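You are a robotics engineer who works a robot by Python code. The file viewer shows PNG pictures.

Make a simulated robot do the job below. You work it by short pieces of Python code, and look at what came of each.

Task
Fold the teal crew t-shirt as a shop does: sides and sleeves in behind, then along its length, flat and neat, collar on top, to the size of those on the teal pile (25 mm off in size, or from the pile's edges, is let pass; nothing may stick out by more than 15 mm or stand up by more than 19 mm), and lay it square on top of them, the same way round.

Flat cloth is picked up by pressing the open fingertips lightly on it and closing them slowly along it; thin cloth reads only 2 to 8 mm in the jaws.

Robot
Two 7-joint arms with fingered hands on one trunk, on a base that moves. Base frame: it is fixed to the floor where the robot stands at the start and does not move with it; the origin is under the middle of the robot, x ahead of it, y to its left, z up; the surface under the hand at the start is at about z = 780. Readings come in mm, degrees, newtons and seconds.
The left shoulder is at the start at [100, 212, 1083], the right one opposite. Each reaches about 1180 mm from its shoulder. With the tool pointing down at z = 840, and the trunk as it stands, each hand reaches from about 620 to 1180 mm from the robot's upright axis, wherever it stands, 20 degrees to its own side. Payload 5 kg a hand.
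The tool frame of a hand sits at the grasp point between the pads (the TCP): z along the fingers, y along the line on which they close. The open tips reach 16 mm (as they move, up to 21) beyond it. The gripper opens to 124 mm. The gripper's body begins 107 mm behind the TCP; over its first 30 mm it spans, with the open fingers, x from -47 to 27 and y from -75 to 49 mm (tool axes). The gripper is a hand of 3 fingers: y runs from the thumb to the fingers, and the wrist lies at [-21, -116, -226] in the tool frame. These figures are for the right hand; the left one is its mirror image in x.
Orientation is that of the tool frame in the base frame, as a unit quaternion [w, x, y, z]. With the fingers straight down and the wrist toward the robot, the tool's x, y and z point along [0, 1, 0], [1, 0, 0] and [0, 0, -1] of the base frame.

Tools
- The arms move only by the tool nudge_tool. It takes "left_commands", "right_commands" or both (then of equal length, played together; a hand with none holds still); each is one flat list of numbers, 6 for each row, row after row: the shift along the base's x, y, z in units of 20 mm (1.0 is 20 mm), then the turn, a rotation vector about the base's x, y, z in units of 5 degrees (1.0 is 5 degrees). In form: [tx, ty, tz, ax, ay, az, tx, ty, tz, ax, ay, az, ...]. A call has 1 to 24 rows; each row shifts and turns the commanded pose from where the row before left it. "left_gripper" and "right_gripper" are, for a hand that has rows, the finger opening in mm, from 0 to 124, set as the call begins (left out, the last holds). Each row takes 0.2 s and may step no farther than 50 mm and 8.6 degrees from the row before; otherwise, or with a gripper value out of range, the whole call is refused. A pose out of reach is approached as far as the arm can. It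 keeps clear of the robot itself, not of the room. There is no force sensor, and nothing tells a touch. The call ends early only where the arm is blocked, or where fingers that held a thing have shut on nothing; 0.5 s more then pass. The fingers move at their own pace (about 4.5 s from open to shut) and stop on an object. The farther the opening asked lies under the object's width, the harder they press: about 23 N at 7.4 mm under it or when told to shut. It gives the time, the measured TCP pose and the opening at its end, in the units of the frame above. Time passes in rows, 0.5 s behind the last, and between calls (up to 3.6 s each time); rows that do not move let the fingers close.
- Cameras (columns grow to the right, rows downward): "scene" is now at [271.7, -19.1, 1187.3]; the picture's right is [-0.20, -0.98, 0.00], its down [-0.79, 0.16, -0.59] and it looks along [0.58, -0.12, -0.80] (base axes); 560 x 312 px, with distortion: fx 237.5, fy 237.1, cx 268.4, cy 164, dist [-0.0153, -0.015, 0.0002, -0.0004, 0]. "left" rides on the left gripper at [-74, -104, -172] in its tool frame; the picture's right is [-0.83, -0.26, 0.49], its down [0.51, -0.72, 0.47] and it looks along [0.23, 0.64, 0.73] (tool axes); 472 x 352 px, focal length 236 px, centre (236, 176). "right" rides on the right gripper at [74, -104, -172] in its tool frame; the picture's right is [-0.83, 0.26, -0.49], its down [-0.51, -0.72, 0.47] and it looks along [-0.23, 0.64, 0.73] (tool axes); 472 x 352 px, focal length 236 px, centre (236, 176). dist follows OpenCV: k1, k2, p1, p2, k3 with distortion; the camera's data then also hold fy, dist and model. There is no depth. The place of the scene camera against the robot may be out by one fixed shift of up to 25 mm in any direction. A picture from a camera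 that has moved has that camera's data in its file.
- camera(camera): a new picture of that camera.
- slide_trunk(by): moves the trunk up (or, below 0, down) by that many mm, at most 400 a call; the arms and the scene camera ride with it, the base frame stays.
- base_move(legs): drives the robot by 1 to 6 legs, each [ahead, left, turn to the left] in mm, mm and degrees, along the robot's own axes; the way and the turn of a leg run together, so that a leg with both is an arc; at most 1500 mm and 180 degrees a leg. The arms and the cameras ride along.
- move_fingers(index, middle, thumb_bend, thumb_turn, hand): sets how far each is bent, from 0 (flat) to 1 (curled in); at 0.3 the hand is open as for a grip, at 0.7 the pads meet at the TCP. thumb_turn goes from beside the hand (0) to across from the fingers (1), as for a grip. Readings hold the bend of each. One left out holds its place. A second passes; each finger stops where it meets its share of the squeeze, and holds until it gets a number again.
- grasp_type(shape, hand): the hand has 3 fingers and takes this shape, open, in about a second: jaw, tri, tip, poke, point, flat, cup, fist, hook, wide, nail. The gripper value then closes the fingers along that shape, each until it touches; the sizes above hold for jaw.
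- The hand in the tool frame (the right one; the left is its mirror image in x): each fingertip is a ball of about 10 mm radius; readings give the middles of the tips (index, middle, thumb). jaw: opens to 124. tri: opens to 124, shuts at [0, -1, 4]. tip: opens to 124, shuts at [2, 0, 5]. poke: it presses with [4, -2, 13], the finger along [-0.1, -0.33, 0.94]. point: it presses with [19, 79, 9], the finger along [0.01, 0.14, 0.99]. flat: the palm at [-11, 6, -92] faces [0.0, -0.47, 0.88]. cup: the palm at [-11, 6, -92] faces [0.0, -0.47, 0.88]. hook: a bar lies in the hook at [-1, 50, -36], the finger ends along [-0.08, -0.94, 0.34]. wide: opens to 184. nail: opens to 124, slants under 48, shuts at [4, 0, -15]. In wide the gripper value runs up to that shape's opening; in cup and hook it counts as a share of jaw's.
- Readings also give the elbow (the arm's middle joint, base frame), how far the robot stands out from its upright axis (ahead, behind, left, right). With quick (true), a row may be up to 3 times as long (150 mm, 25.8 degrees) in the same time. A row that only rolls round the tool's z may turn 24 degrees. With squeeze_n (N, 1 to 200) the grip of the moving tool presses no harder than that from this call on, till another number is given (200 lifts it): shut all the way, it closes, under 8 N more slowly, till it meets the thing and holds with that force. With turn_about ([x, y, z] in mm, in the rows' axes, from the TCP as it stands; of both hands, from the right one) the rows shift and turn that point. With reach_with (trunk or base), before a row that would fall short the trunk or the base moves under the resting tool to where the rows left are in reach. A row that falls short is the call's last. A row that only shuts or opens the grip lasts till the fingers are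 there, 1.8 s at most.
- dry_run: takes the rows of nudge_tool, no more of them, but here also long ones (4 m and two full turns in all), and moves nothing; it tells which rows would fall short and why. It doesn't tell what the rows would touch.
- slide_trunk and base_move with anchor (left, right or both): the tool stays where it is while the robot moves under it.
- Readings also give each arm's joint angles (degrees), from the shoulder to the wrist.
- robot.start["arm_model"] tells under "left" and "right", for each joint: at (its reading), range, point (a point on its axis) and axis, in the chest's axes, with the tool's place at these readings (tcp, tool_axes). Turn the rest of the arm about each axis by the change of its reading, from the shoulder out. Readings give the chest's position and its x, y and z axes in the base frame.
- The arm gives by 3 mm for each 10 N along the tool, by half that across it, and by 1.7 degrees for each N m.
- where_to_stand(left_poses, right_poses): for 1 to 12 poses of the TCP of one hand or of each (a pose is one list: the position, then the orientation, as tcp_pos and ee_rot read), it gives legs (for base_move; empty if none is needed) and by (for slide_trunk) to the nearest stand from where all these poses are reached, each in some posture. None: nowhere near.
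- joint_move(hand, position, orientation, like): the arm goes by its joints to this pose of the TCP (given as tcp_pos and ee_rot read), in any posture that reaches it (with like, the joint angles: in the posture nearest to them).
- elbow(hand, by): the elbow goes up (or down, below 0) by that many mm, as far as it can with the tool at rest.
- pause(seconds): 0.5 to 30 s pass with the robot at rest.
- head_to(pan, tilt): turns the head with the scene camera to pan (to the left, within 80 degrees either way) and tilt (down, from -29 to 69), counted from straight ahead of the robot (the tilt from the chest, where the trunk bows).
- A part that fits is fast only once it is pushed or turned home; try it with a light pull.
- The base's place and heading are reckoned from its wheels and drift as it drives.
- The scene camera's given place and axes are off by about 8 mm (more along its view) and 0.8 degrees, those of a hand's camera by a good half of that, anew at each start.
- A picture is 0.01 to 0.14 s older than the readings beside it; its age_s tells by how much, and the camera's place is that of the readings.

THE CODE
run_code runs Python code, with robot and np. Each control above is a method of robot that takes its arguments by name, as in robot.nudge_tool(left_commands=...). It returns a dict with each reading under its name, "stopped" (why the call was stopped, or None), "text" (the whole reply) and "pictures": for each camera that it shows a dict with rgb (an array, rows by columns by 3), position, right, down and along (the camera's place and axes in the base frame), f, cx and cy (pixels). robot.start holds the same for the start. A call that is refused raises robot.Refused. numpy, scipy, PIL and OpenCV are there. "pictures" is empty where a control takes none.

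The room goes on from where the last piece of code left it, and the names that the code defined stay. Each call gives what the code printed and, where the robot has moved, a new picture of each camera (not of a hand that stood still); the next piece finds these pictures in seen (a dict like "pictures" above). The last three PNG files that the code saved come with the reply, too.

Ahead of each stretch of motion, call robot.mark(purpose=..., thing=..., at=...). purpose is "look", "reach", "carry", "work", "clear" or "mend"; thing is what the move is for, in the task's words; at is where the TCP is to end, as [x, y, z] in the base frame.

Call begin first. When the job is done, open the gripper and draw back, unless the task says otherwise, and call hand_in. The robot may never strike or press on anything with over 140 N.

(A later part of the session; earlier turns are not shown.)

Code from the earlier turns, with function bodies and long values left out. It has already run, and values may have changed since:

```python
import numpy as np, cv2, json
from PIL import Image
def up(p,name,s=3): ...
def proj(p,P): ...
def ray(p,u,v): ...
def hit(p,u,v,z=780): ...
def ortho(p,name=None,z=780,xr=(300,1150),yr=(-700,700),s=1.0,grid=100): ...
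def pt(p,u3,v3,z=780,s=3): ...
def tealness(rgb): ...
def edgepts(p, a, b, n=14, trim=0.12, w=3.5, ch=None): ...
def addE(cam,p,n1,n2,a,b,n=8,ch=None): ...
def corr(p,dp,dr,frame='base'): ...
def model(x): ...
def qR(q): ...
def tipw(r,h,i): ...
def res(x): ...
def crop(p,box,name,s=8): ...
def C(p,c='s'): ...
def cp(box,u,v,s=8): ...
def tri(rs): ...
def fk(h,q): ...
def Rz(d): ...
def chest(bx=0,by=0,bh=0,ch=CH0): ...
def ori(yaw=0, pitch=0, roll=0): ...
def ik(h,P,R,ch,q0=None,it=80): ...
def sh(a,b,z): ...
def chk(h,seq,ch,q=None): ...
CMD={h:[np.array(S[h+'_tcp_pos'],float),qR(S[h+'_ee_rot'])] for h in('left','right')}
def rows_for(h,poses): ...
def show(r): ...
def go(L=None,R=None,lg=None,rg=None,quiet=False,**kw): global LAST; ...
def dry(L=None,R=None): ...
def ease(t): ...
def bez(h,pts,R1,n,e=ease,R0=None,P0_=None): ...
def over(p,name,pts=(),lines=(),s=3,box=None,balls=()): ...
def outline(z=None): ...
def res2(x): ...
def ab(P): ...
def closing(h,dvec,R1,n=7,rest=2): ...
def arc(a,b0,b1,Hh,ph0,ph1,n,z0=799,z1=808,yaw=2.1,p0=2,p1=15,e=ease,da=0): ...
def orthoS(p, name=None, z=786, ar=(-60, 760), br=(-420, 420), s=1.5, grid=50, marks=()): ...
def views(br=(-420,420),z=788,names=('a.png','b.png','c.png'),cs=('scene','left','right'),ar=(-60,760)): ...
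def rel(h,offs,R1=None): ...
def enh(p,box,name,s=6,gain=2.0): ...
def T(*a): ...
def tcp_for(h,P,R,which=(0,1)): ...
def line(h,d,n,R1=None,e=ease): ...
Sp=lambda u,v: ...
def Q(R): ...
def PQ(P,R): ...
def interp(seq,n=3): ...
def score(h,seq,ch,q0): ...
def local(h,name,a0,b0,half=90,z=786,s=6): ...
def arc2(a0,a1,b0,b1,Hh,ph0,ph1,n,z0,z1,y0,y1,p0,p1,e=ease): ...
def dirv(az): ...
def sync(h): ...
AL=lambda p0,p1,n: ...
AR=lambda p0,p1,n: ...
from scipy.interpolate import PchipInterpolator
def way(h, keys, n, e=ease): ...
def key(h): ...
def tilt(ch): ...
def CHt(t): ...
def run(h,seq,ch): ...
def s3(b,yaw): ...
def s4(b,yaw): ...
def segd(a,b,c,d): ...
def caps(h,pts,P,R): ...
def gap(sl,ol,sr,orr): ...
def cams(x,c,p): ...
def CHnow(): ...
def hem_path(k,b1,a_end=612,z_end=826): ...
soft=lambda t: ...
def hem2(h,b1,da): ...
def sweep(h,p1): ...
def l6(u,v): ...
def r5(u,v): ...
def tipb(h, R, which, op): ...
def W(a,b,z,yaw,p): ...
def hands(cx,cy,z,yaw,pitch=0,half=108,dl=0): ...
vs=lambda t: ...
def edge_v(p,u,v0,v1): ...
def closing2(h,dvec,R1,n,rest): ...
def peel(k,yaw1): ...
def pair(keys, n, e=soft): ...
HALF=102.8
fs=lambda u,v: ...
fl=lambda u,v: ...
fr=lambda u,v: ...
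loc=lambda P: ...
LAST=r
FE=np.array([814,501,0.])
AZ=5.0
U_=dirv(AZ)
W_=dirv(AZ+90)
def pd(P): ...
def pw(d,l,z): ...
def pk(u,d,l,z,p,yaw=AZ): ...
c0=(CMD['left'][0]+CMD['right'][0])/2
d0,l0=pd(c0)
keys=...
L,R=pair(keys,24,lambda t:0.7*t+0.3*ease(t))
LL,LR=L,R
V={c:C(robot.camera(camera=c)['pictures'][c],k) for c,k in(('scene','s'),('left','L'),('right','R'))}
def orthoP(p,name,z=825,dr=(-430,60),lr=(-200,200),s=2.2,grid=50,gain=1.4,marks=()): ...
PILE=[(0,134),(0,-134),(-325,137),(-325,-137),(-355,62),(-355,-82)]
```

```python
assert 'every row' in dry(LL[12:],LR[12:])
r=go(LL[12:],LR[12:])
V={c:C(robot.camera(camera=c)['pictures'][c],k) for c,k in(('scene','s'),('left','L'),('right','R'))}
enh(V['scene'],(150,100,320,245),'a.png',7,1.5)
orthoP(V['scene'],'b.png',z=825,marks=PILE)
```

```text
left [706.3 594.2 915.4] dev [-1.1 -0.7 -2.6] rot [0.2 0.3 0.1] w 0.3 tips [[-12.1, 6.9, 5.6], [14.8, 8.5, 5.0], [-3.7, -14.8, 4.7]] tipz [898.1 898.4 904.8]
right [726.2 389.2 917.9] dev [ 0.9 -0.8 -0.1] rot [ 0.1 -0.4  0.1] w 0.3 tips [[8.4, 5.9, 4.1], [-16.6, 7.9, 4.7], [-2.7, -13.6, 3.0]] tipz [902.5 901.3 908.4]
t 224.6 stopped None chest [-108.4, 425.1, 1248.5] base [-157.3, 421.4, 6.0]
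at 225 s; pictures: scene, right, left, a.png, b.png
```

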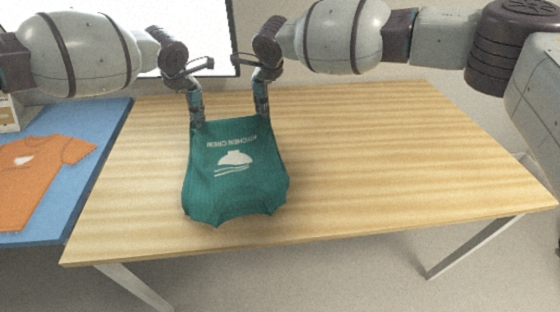

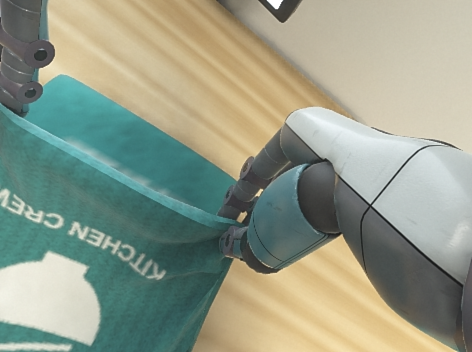

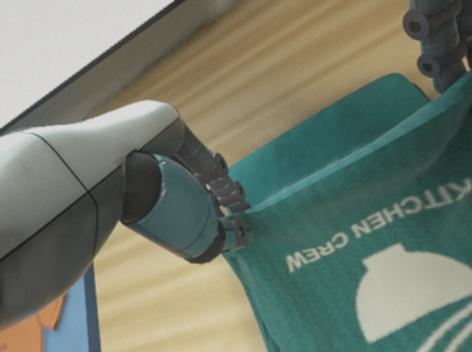

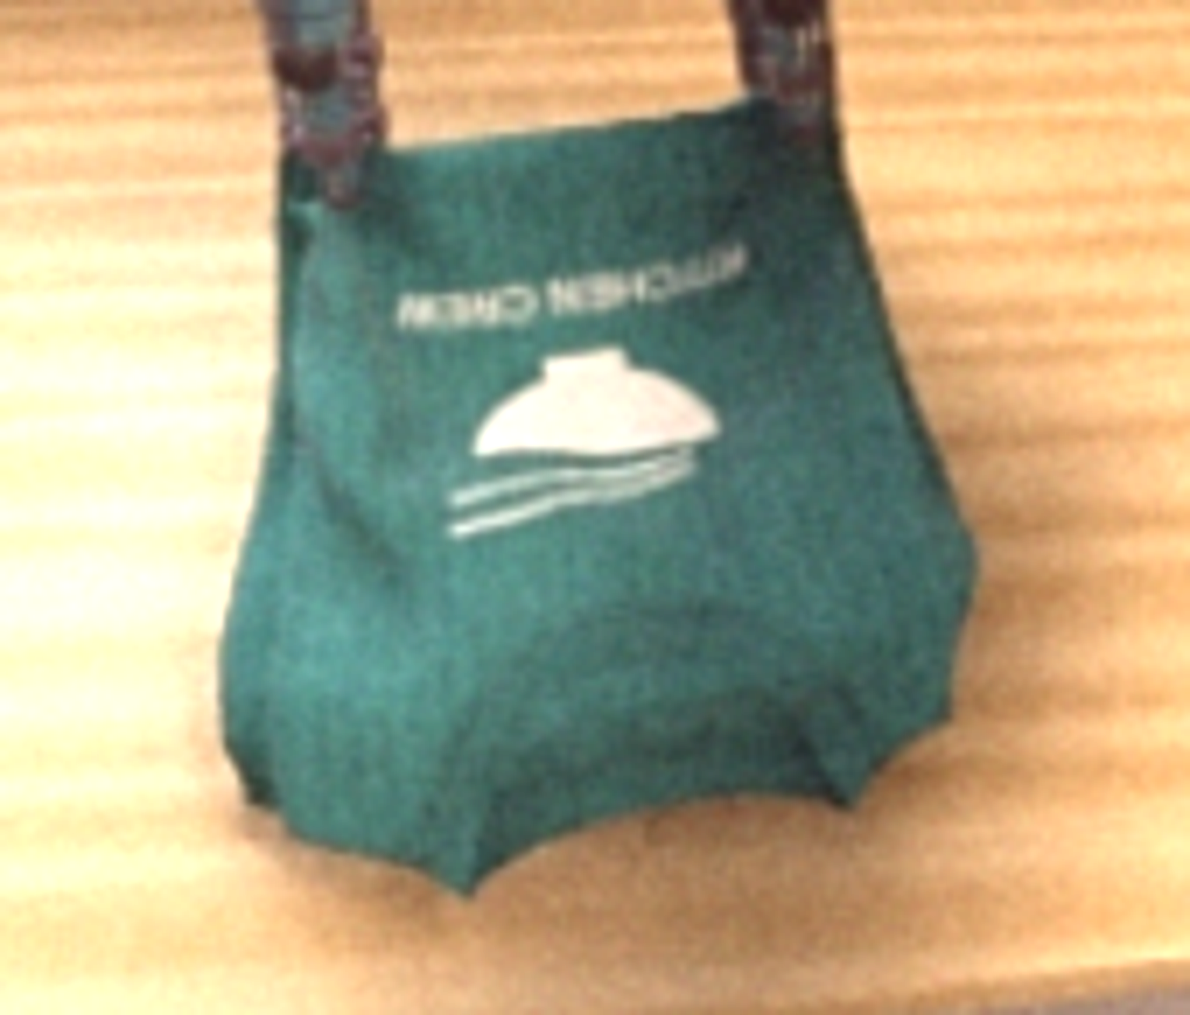

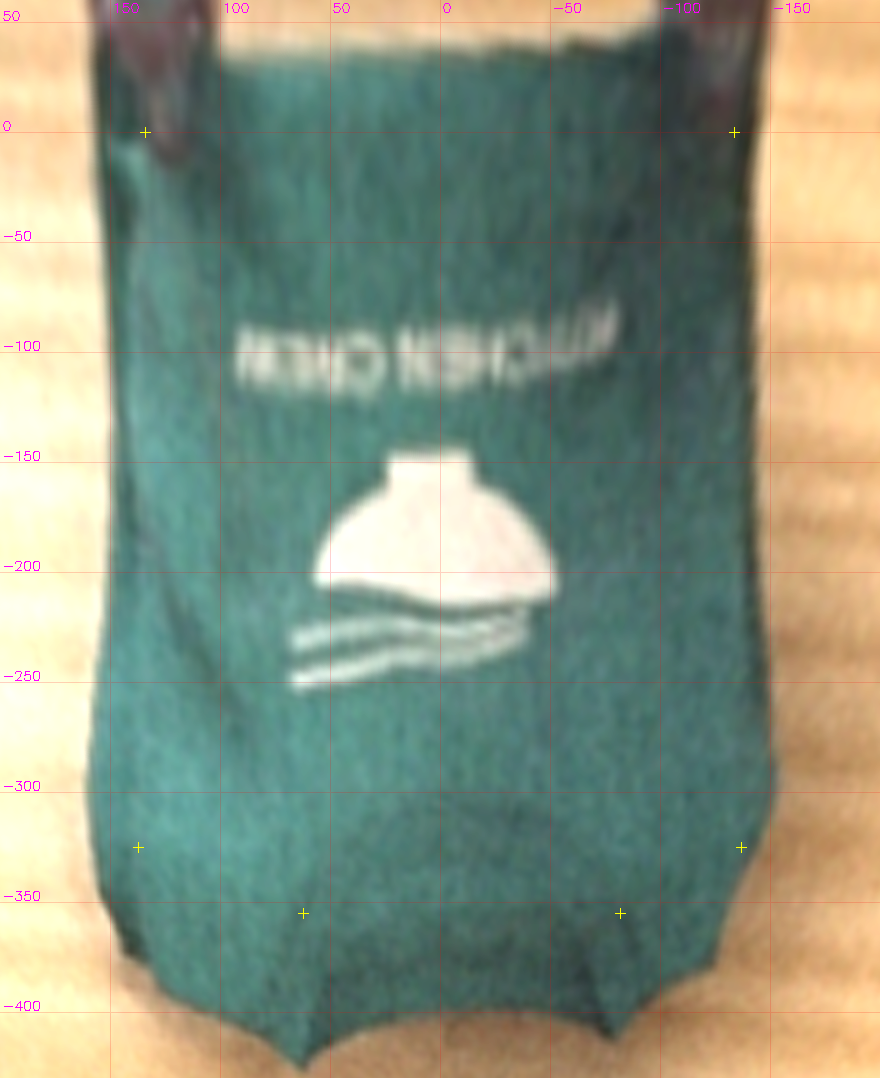

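```python
keys=[pk(0,-98,0,918,-15),pk(0.5,-55,-1,878,-19),pk(1,-20,-1,849,-22)]
L,R=pair(keys,9)
assert 'every row' in dry(L,R)
r=go(L,R)
V={c:C(robot.camera(camera=c)['pictures'][c],k) for c,k in(('scene','s'),('left','L'),('right','R'))}
enh(V['scene'],(150,100,320,245),'a.png',7,1.5)
orthoP(V['scene'],'b.png',z=825,marks=PILE)
```

```text
left [783.6 599.8 846.7] dev [-1.6 -0.9 -2.3] rot [-0.  -0.2  0.3] w 0.3 tips [[-12.1, 6.9, 5.6], [14.8, 8.5, 5.0], [-3.7, -14.8, 4.7]] tipz [829.  828.9 837.8]
right [803.9 394.8 848.6] dev [ 0.8 -1.1 -0.4] rot [ 0.1 -0.7  0.1] w 0.3 tips [[8.4, 5.9, 4.1], [-16.6, 7.9, 4.7], [-3.3, -14.2, 3.9]] tipz [832.6 831.3 840.1]
t 226.9 stopped None chest [-108.4, 425.0, 1248.5] base [-157.3, 421.4, 6.0]
at 227 s; pictures: scene, right, left, a.png, b.png
```

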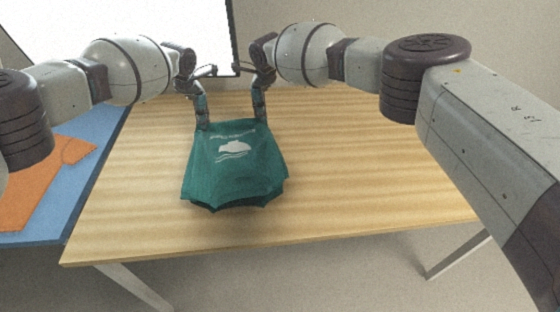

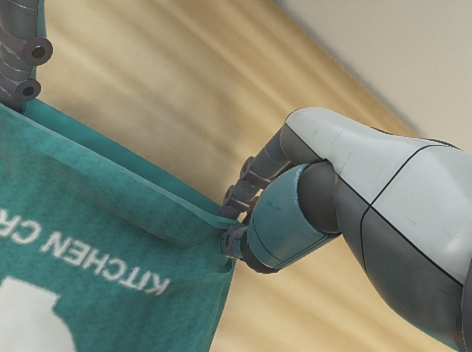

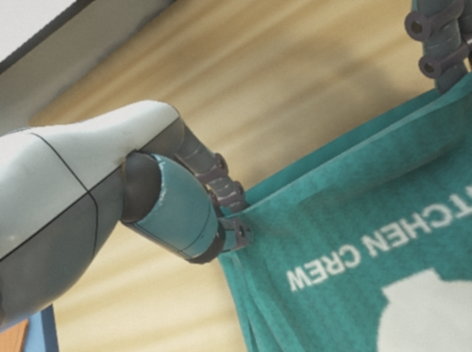

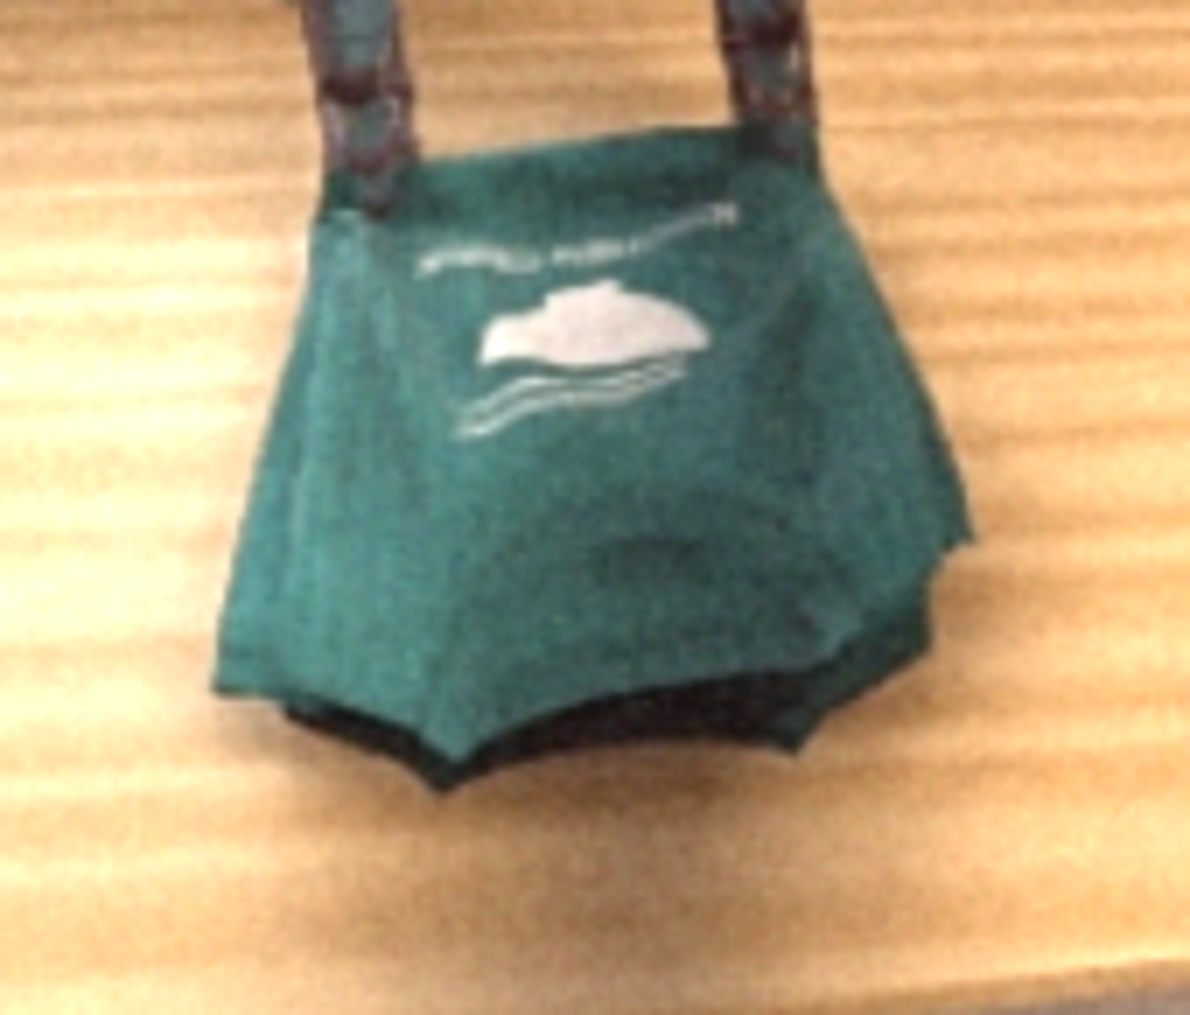

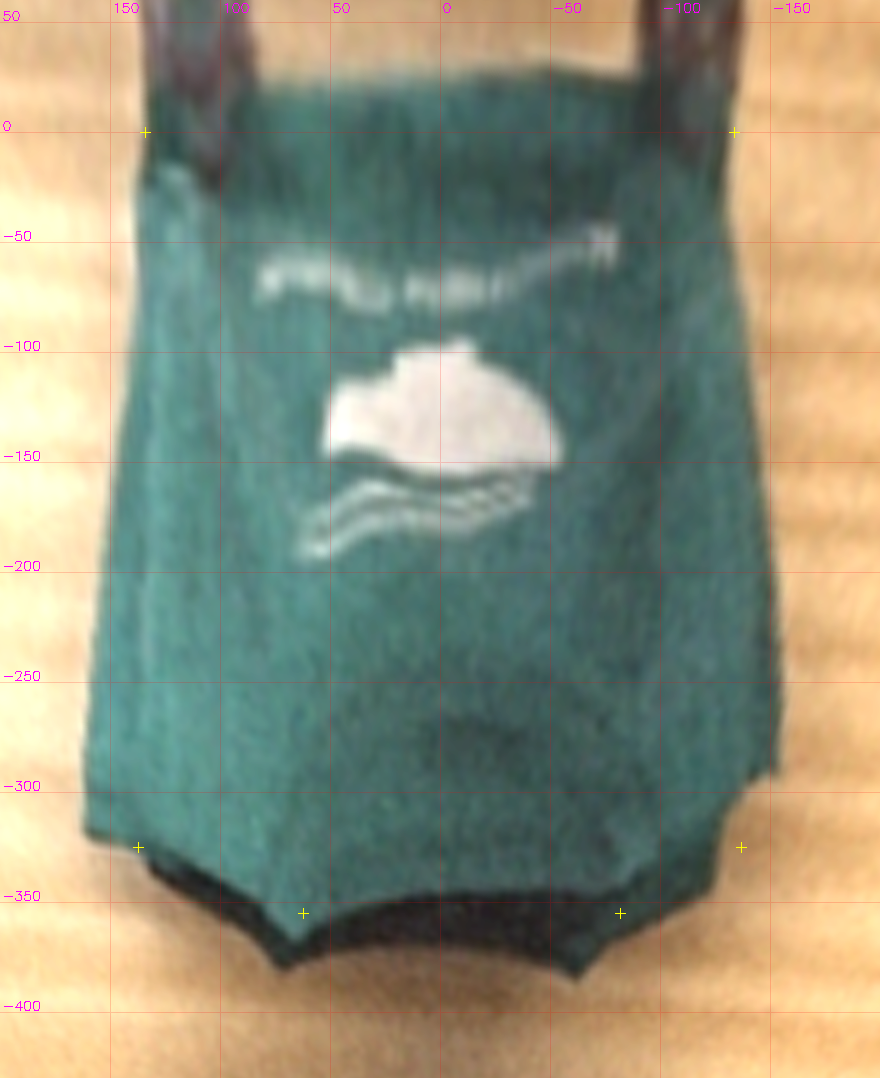

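```python
ims=[robot.camera(camera='scene')['pictures']['scene']['rgb'].astype(float) for _ in range(10)]
S=dict(V['scene']); S['rgb']=np.mean(ims,0).round().astype(np.uint8)
im=Image.fromarray(S['rgb']).crop((170,110,300,222)); im=np.array(im.resize((1170,1008),Image.LANCZOS)).astype(float)
im=np.clip((im-np.array([45,92,82]))*2.6+np.array([70,130,120]),0,255).astype(np.uint8); Image.fromarray(im).save('a.png')
enh(V['left'],(200,150,472,352),'b.png',4,1.8); enh(V['right'],(0,90,270,352),'c.png',4,1.8)
```

```text
at 227 s; pictures: a.png, b.png, c.png
```

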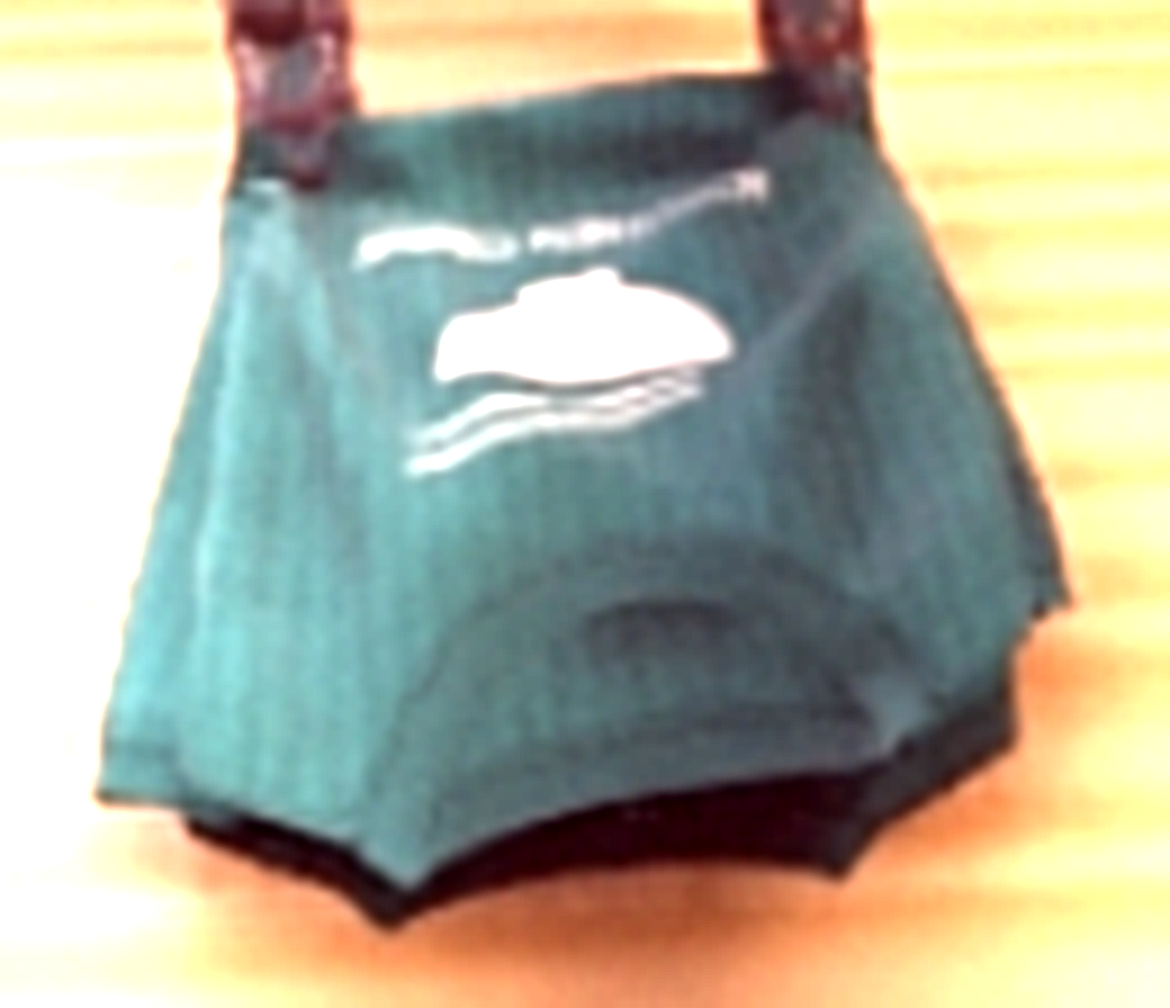

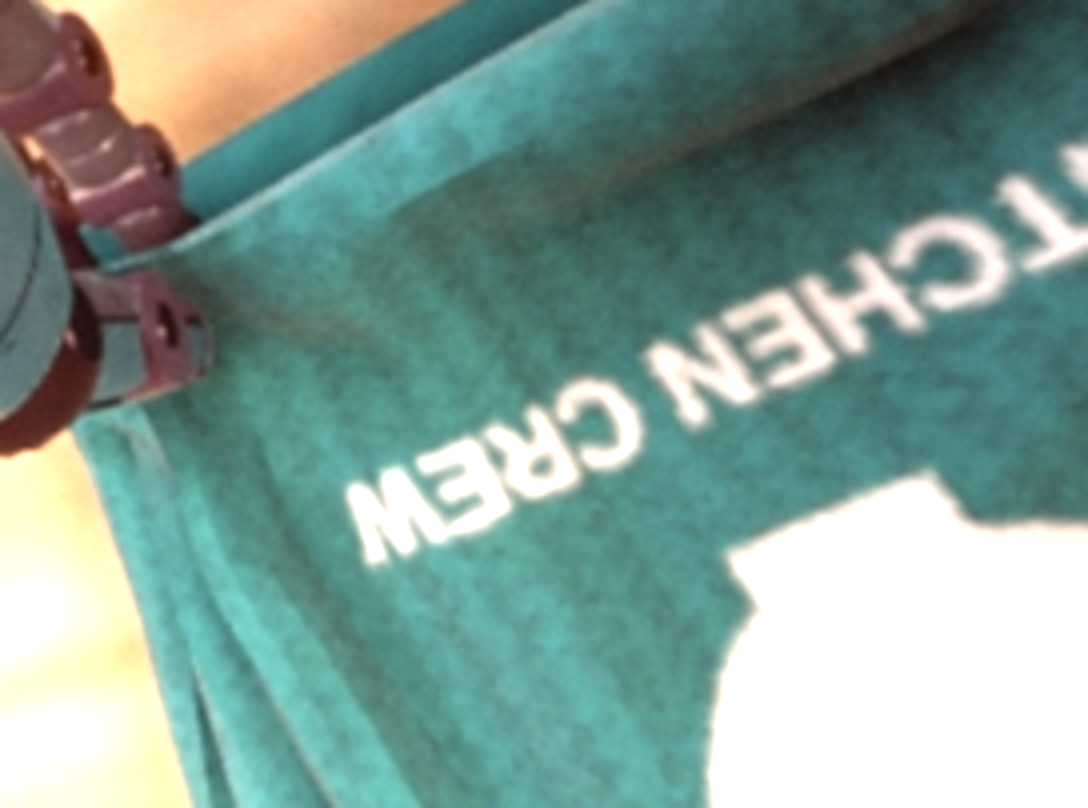

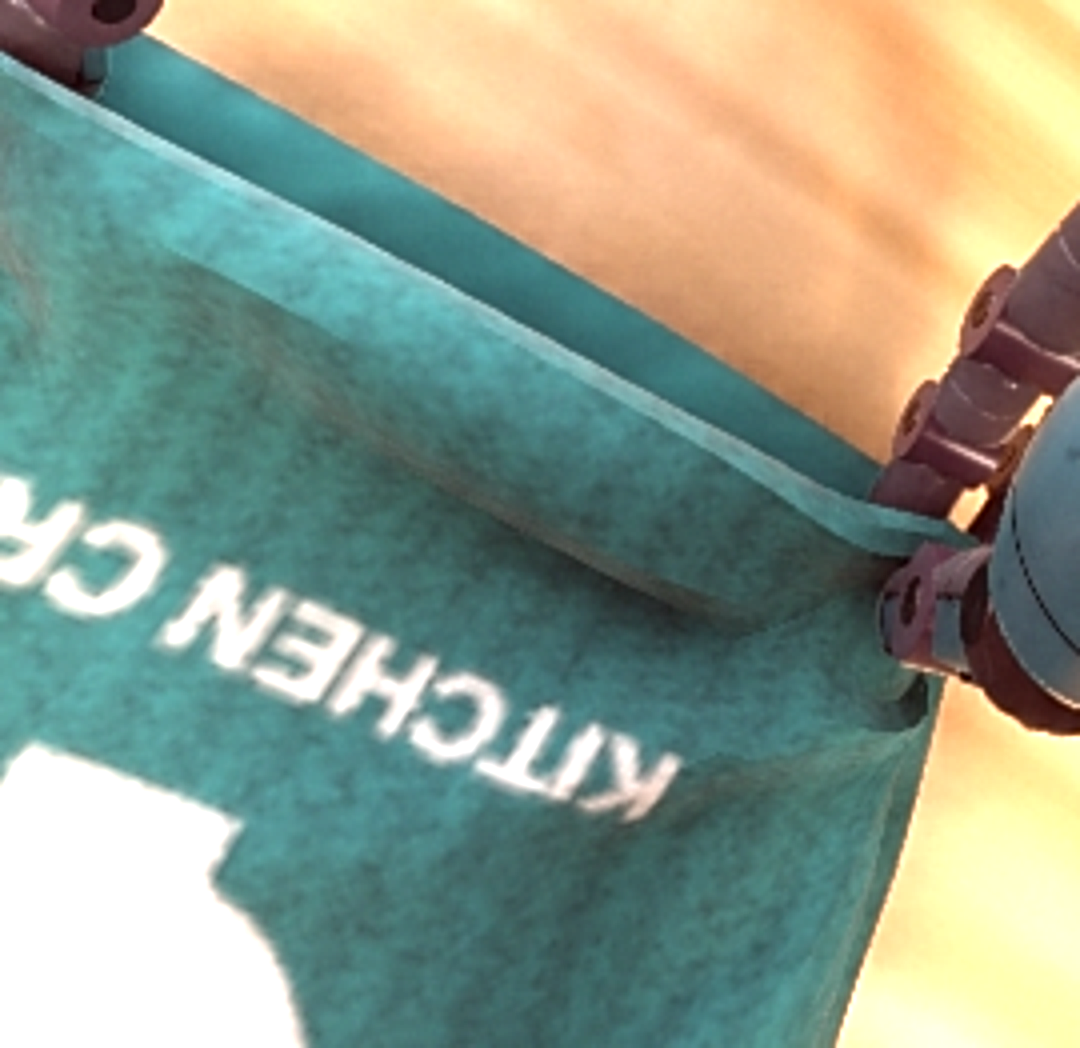

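```python
fs=lambda u,v:(170+(u+.5)/9-.5,110+(v+.5)/9-.5); fl=lambda u,v:(200+(u+.5)/4-.5,150+(v+.5)/4-.5); fr=lambda u,v:((u+.5)/4-.5,90+(v+.5)/4-.5)
F={'N':(None,(690,430),(160,640)),'footL':((520,288),(727,552),(28,745)),'footR':((612,268),(933,475),(243,822)),'W':((358,265),(372,562),None),'K':((768,195),None,(640,820))}
for k,(s,l,r_) in F.items():
    o=[(V[c],f(*x)) for c,f,x in(('scene',fs,s),('left',fl,l),('right',fr,r_)) if x]
    P,e=tri(o); print(k,pd(P).round(),P[2].round(),e)
    if s and l and r_: P,e=tri(o[1:]); print('   hands only',pd(P).round(),P[2].round(),e)
for k,s in {'hemL':(98,797),'hemR':(1070,603),'neckL':(408,885),'neckR':(885,760),'shL':(185,790),'pileTipL':(395,928),'pileTipR':(838,880),'pileShR':(1015,745),'pileShL':(188,828),'bowlL':(436,380),'bowlR':(735,352)}.items():
    print(k,[(z,)+tuple(int(x) for x in pd(hit(S,*fs(*s),z))) for z in(790,805,820,835,850)])
for h in('left','right'):
    print(h,[ (proj(S,np.array([tipw(LAST,h,i)]))[0]-[170,110]+.5)*9 for i in(2,)])
```

```text
N [-99.  14.] 823.0 [[1.1, 1.5], [1.1, -1.7]]
footL [-116.   19.] 838.0 [[0.3, 0.2], [2.9, 1.0], [-2.4, -3.8]]
   hands only [-120.   20.] 826.0 [[1.5, 2.0], [1.6, -2.3]]
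footR [-115.  -16.] 842.0 [[0.2, 0.1], [2.8, -0.1], [-2.6, -2.4]]
   hands only [-119.  -17.] 830.0 [[0.9, 1.0], [0.7, -1.1]]
W [-94.  80.] 840.0 [[0.0, 0.0], [-0.1, 0.1]]
K [-90. -77.] 850.0 [[-0.2, 0.1], [0.8, 0.3]]
hemL [(790, -291, 171), (805, -303, 166), (820, -314, 161), (835, -326, 156), (850, -337, 151)]
hemR [(790, -261, -161), (805, -274, -157), (820, -286, -154), (835, -298, -150), (850, -311, -146)]
neckL [(790, -342, 71), (805, -352, 69), (820, -362, 66), (835, -373, 64), (850, -383, 61)]
neckR [(790, -318, -85), (805, -329, -84), (820, -340, -82), (835, -351, -80), (850, -362, -78)]
shL [(790, -293, 143), (805, -304, 139), (820, -316, 135), (835, -327, 130), (850, -339, 126)]
pileTipL [(790, -357, 75), (805, -367, 73), (820, -377, 70), (835, -387, 68), (850, -397, 65)]
pileTipR [(790, -362, -63), (805, -372, -62), (820, -382, -61), (835, -391, -60), (850, -401, -59)]
pileShR [(790, -319, -129), (805, -330, -126), (820, -341, -123), (835, -352, -121), (850, -363, -118)]
pileShL [(790, -308, 141), (805, -319, 137), (820, -331, 133), (835, -342, 129), (850, -353, 125)]
bowlL [(790, -108, 58), (805, -124, 56), (820, -141, 54), (835, -157, 52), (850, -174, 50)]
bowlR [(790, -111, -58), (805, -128, -57), (820, -144, -56), (835, -160, -55), (850, -176, -54)]
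left [array([311.7, 161.9])]
right [array([827.3, 100.5])]
at 227 s; pictures: none, as the robot has not moved
```

```python
prof=[(-20,847,-22),(-18,845,-22),(-14,844,-21),(-7,844,-20),(3,845,-19),(15,846,-17),(27,848,-15),(37,854,-12),(42,868,-9),(40,888,-6),(30,905,-3)]
LR_=[hands(*pw(d,-1,0)[:2],z,AZ,p,HALF) for d,z,p in prof]; L=[x[0] for x in LR_]; R=[x[1] for x in LR_]
t=dry(L,R); print(t); assert 'every row' in t
robot.mark(purpose='clear',thing='let go of the fold of the teal t-shirt on the pile',at=list(L[-1][0]))
r=go(L,R,lg=28,rg=28)
def scene_avg(n=8):
    ps=[robot.camera(camera='scene')['pictures']['scene'] for _ in range(n)]
    S=dict(C(ps[-1],'s')); S['rgb']=np.mean([p['rgb'].astype(float) for p in ps],0).round().astype(np.uint8); return S
def allv():
    V={c:C(robot.camera(camera=c)['pictures'][c],k) for c,k in(('left','L'),('right','R'))}; V['scene']=scene_avg(); return V
V=allv()
orthoP(V['scene'],'a.png',z=828,marks=PILE,gain=2)
orthoP(V['left'],'b.png',z=828,dr=(-160,60),s=2.8,marks=PILE); orthoP(V['right'],'c.png',z=828,dr=(-160,60),s=2.8,marks=PILE)
```

```text
every row is in reach
left fingertips at the last pose, as now bent (base frame): [[842.0, 593.0, 897.0], [841.0, 620.0, 898.0], [819.0, 599.0, 900.0]]
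right fingertips at the last pose, as now bent (base frame): [[860.0, 408.0, 901.0], [863.0, 383.0, 900.0], [840.0, 394.0, 902.0]]
left [833.  604.3 904.6] dev [-2.  -0.7 -0.4] rot [0.1 0.1 0. ] w 28.6 tips [[-8.9, 23.8, 5.0], [15.5, 24.2, 4.9], [-0.6, -25.0, 4.2]] tipz [888.3 888.4 891.7]
right [852.5 397.9 906.5] dev [-0.4 -2.3  1.5] rot [-0.1 -0.5  0. ] w 28.6 tips [[8.7, 22.6, 5.1], [-14.7, 23.9, 5.5], [-0.5, -25.2, 2.6]] tipz [890.4 890.  895. ]
t 230.6 stopped None chest [-107.6, 425.0, 1249.0] base [-157.2, 421.4, 6.0]
at 231 s; pictures: scene, right, left, a.png, b.png, c.png
```

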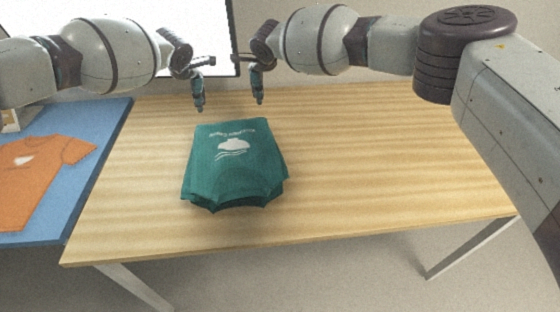

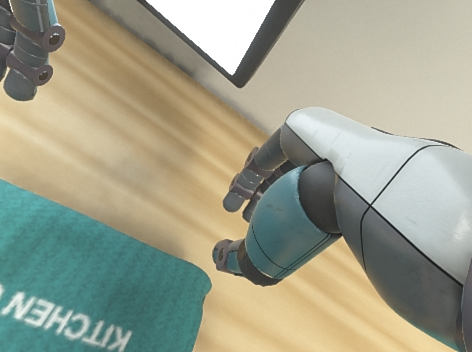

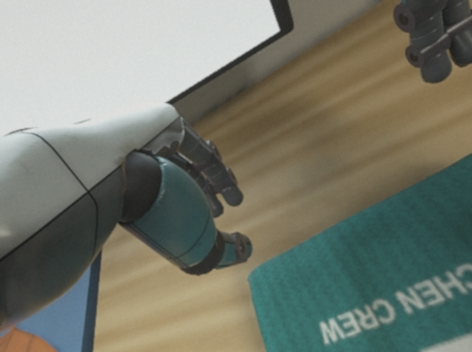

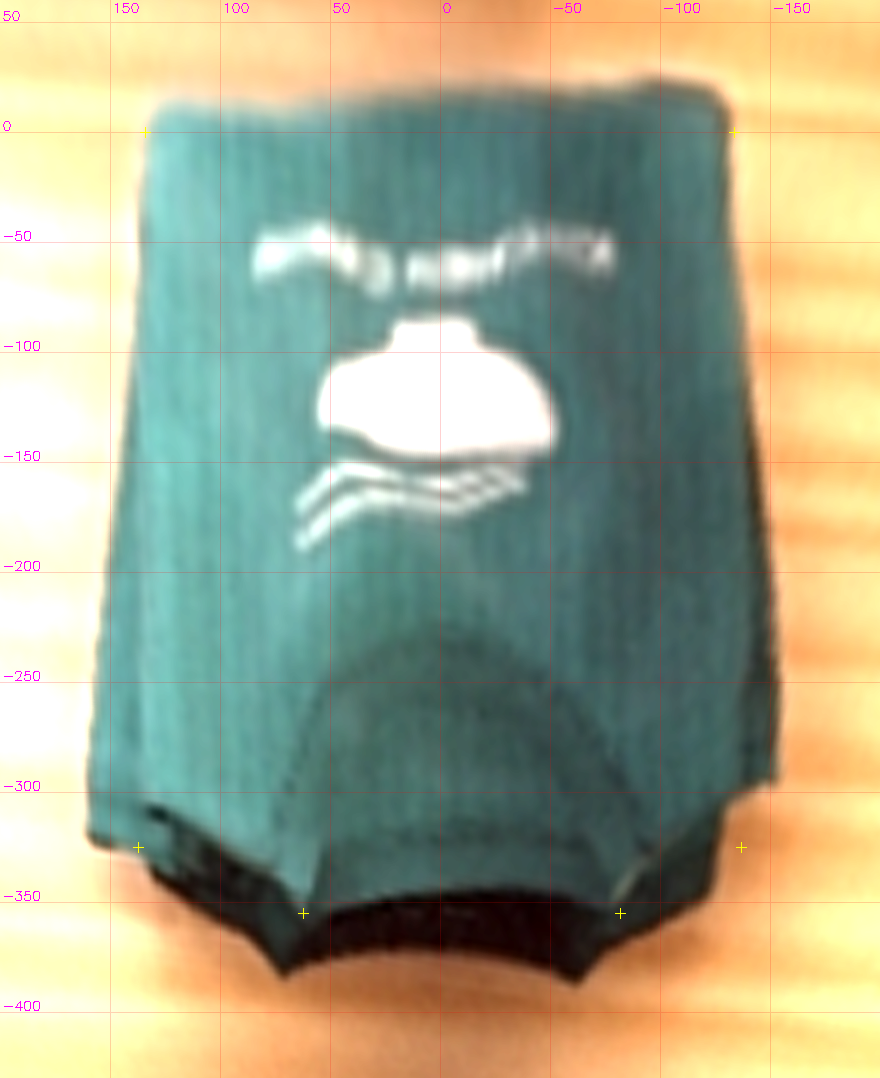

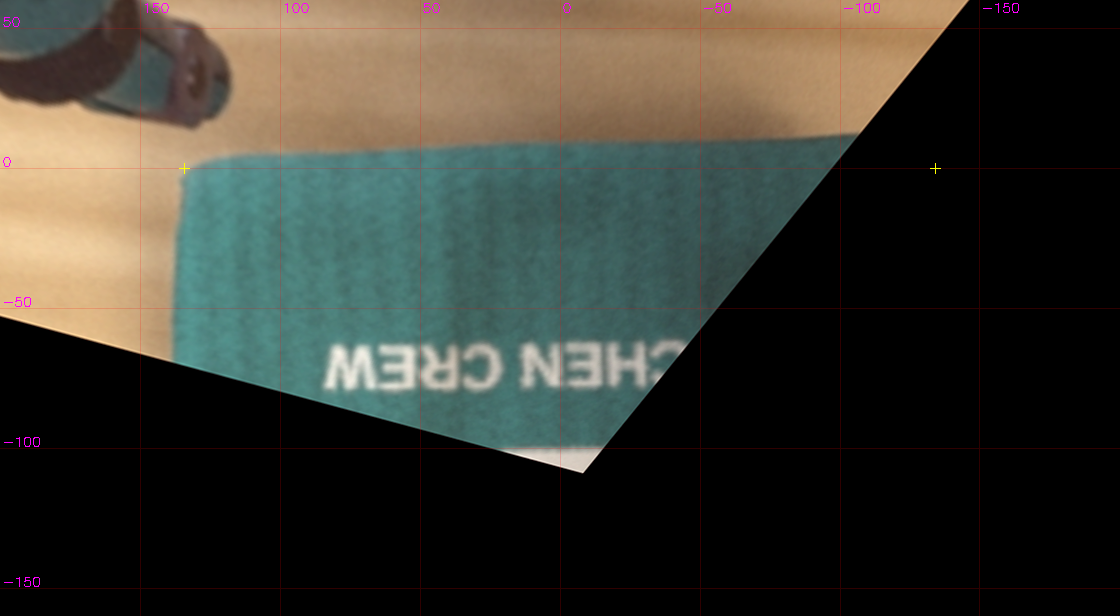

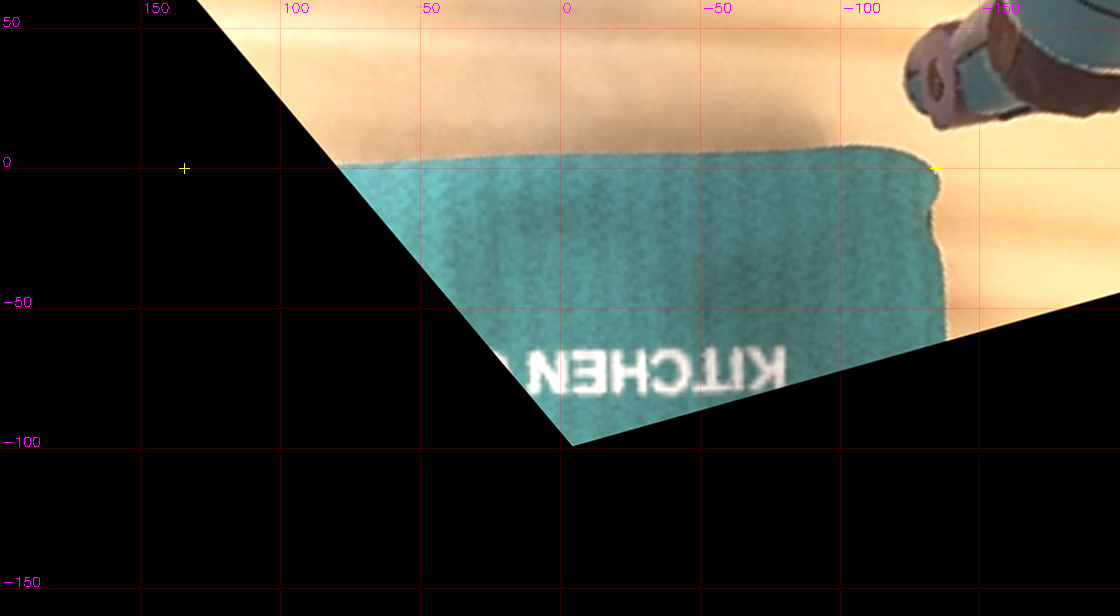

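```python
def PW(d,l,z,yaw,p,roll=0): return (pw(d,l,z),ori(AZ+yaw,p,roll))
def keyP(h):
    k=key(h); return [0,*pd(CMD[h][0]),CMD[h][0][2],k[4]-AZ,k[5]]
def wayP(keys,n,e=soft):
    k=np.array(keys,float); f=PchipInterpolator(k[:,0],k[:,1:]); return [PW(*f(e(i/n))) for i in range(1,n+1)]
L=wayP([keyP('left'),(0.4,-100,112,918,0,2),(1,-285,135,905,0,8)],11); R=wayP([keyP('right'),(0.4,-100,-112,918,0,2),(1,-285,-135,905,0,8)],11)
assert 'every row' in dry(L,R)
robot.mark(purpose='mend',thing='spread hem corners of the teal t-shirt',at=list(L[-1][0]))
r=go(L,R)
V=allv(); V1=V
orthoP(V['left'],'a.png',z=826,dr=(-400,-120),lr=(-180,200),s=3,grid=25,gain=1.8); orthoP(V['right'],'b.png',z=826,dr=(-400,-120),lr=(-200,180),s=3,grid=25,gain=1.8)
```

```text
left [518.  610.1 904.2] dev [-0.3 -0.5 -0.8] rot [-0.2  0.2  0.1] w 28.6 tips [[-8.9, 23.8, 5.0], [15.5, 24.2, 4.9], [-0.6, -25.0, 4.2]] tipz [892.5 892.6 886.7]
right [543.  339.8 906.6] dev [ 1.1 -1.9  1.6] rot [-0.2 -0.4 -0.2] w 28.6 tips [[8.7, 22.6, 5.1], [-14.7, 23.9, 5.5], [-0.5, -25.2, 2.6]] tipz [894.8 894.7 890.3]
t 234.0 stopped None chest [-107.8, 424.9, 1250.7] base [-157.2, 421.4, 6.0]
at 234 s; pictures: scene, right, left, a.png, b.png
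```

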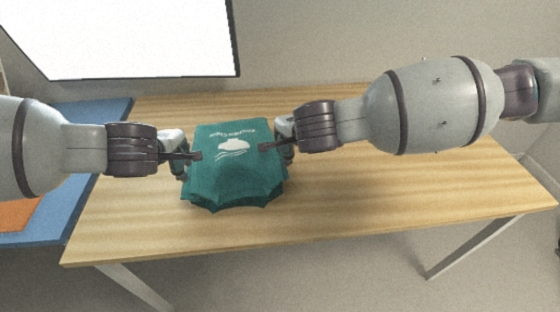

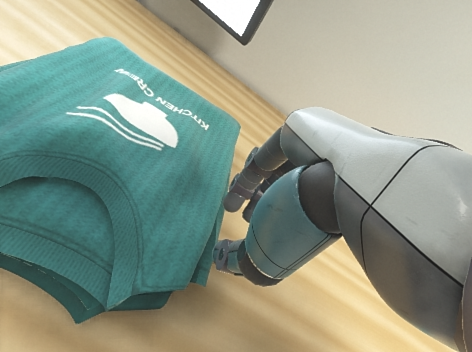

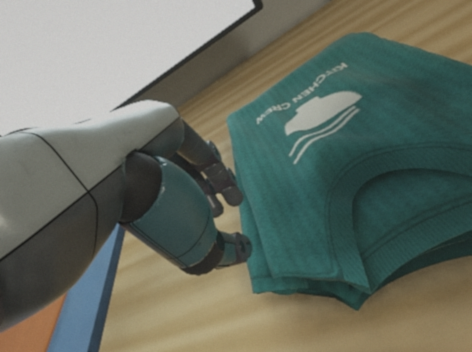

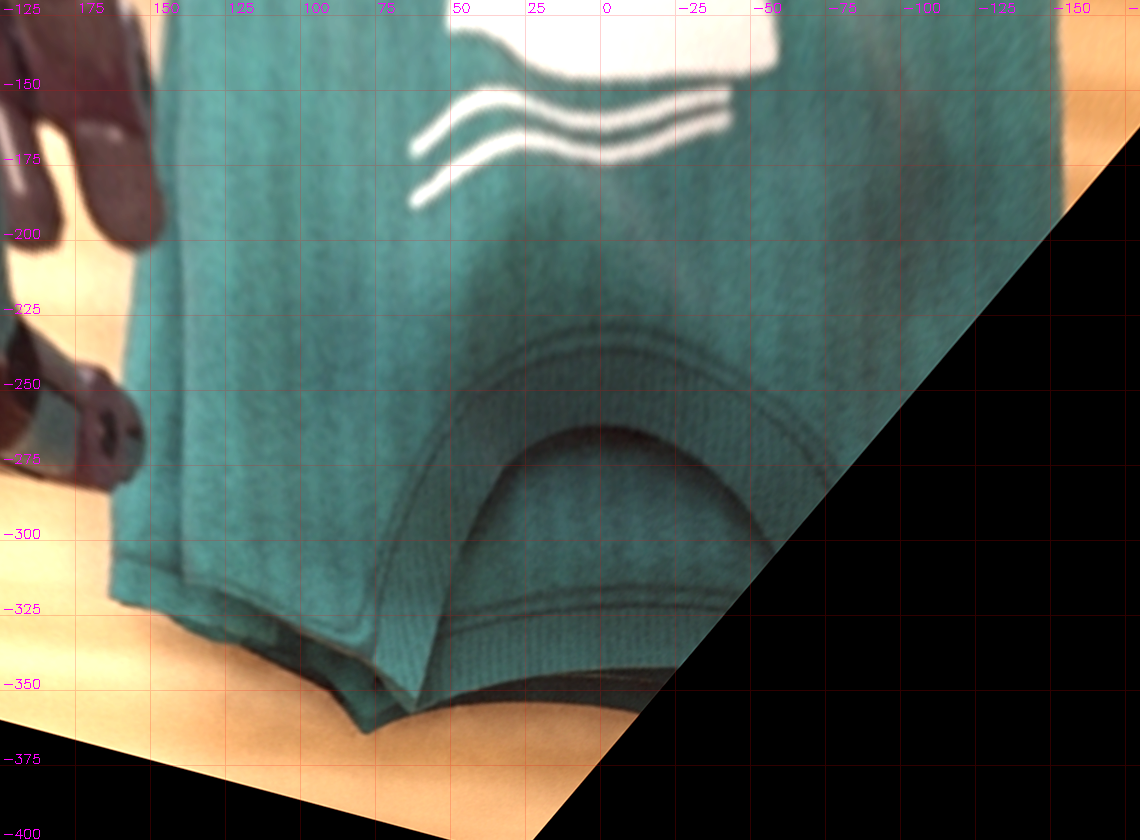

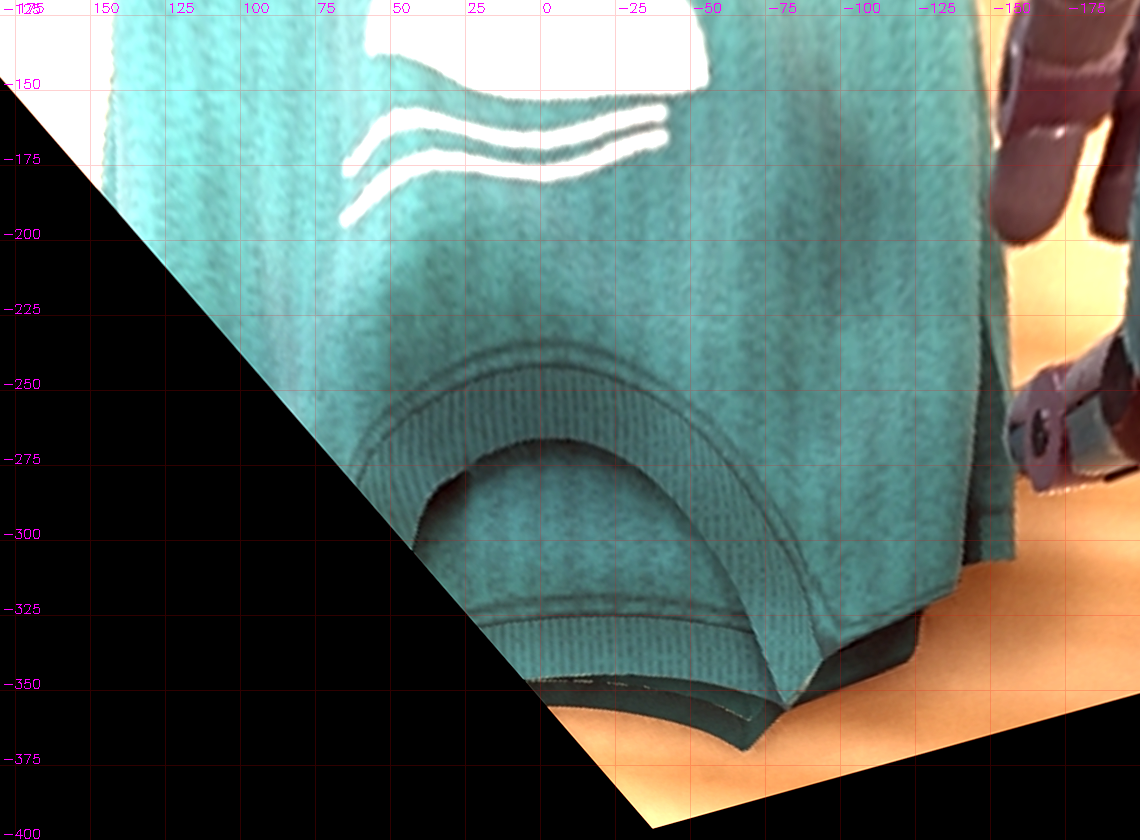

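```python
enh(V['left'],(230,40,472,320),'a.png',4,1.8); enh(V['right'],(0,30,250,330),'b.png',4,1.6)
im=Image.fromarray(V['scene']['rgb']).crop((170,110,300,222)); im=np.array(im.resize((1170,1008),Image.LANCZOS)).astype(float)
im=np.clip((im-np.array([45,92,82]))*1.8+np.array([70,130,120]),0,255).astype(np.uint8); Image.fromarray(im).save('c.png')
for c in V: print(c,pd(V[c]['position']).round(),V[c]['position'][2].round())
```

```text
left [-413.   61.] 1059.0
right [-409.  -67.] 1060.0
scene [-737.  -21.] 1370.0
at 234 s; pictures: a.png, b.png, c.png
```

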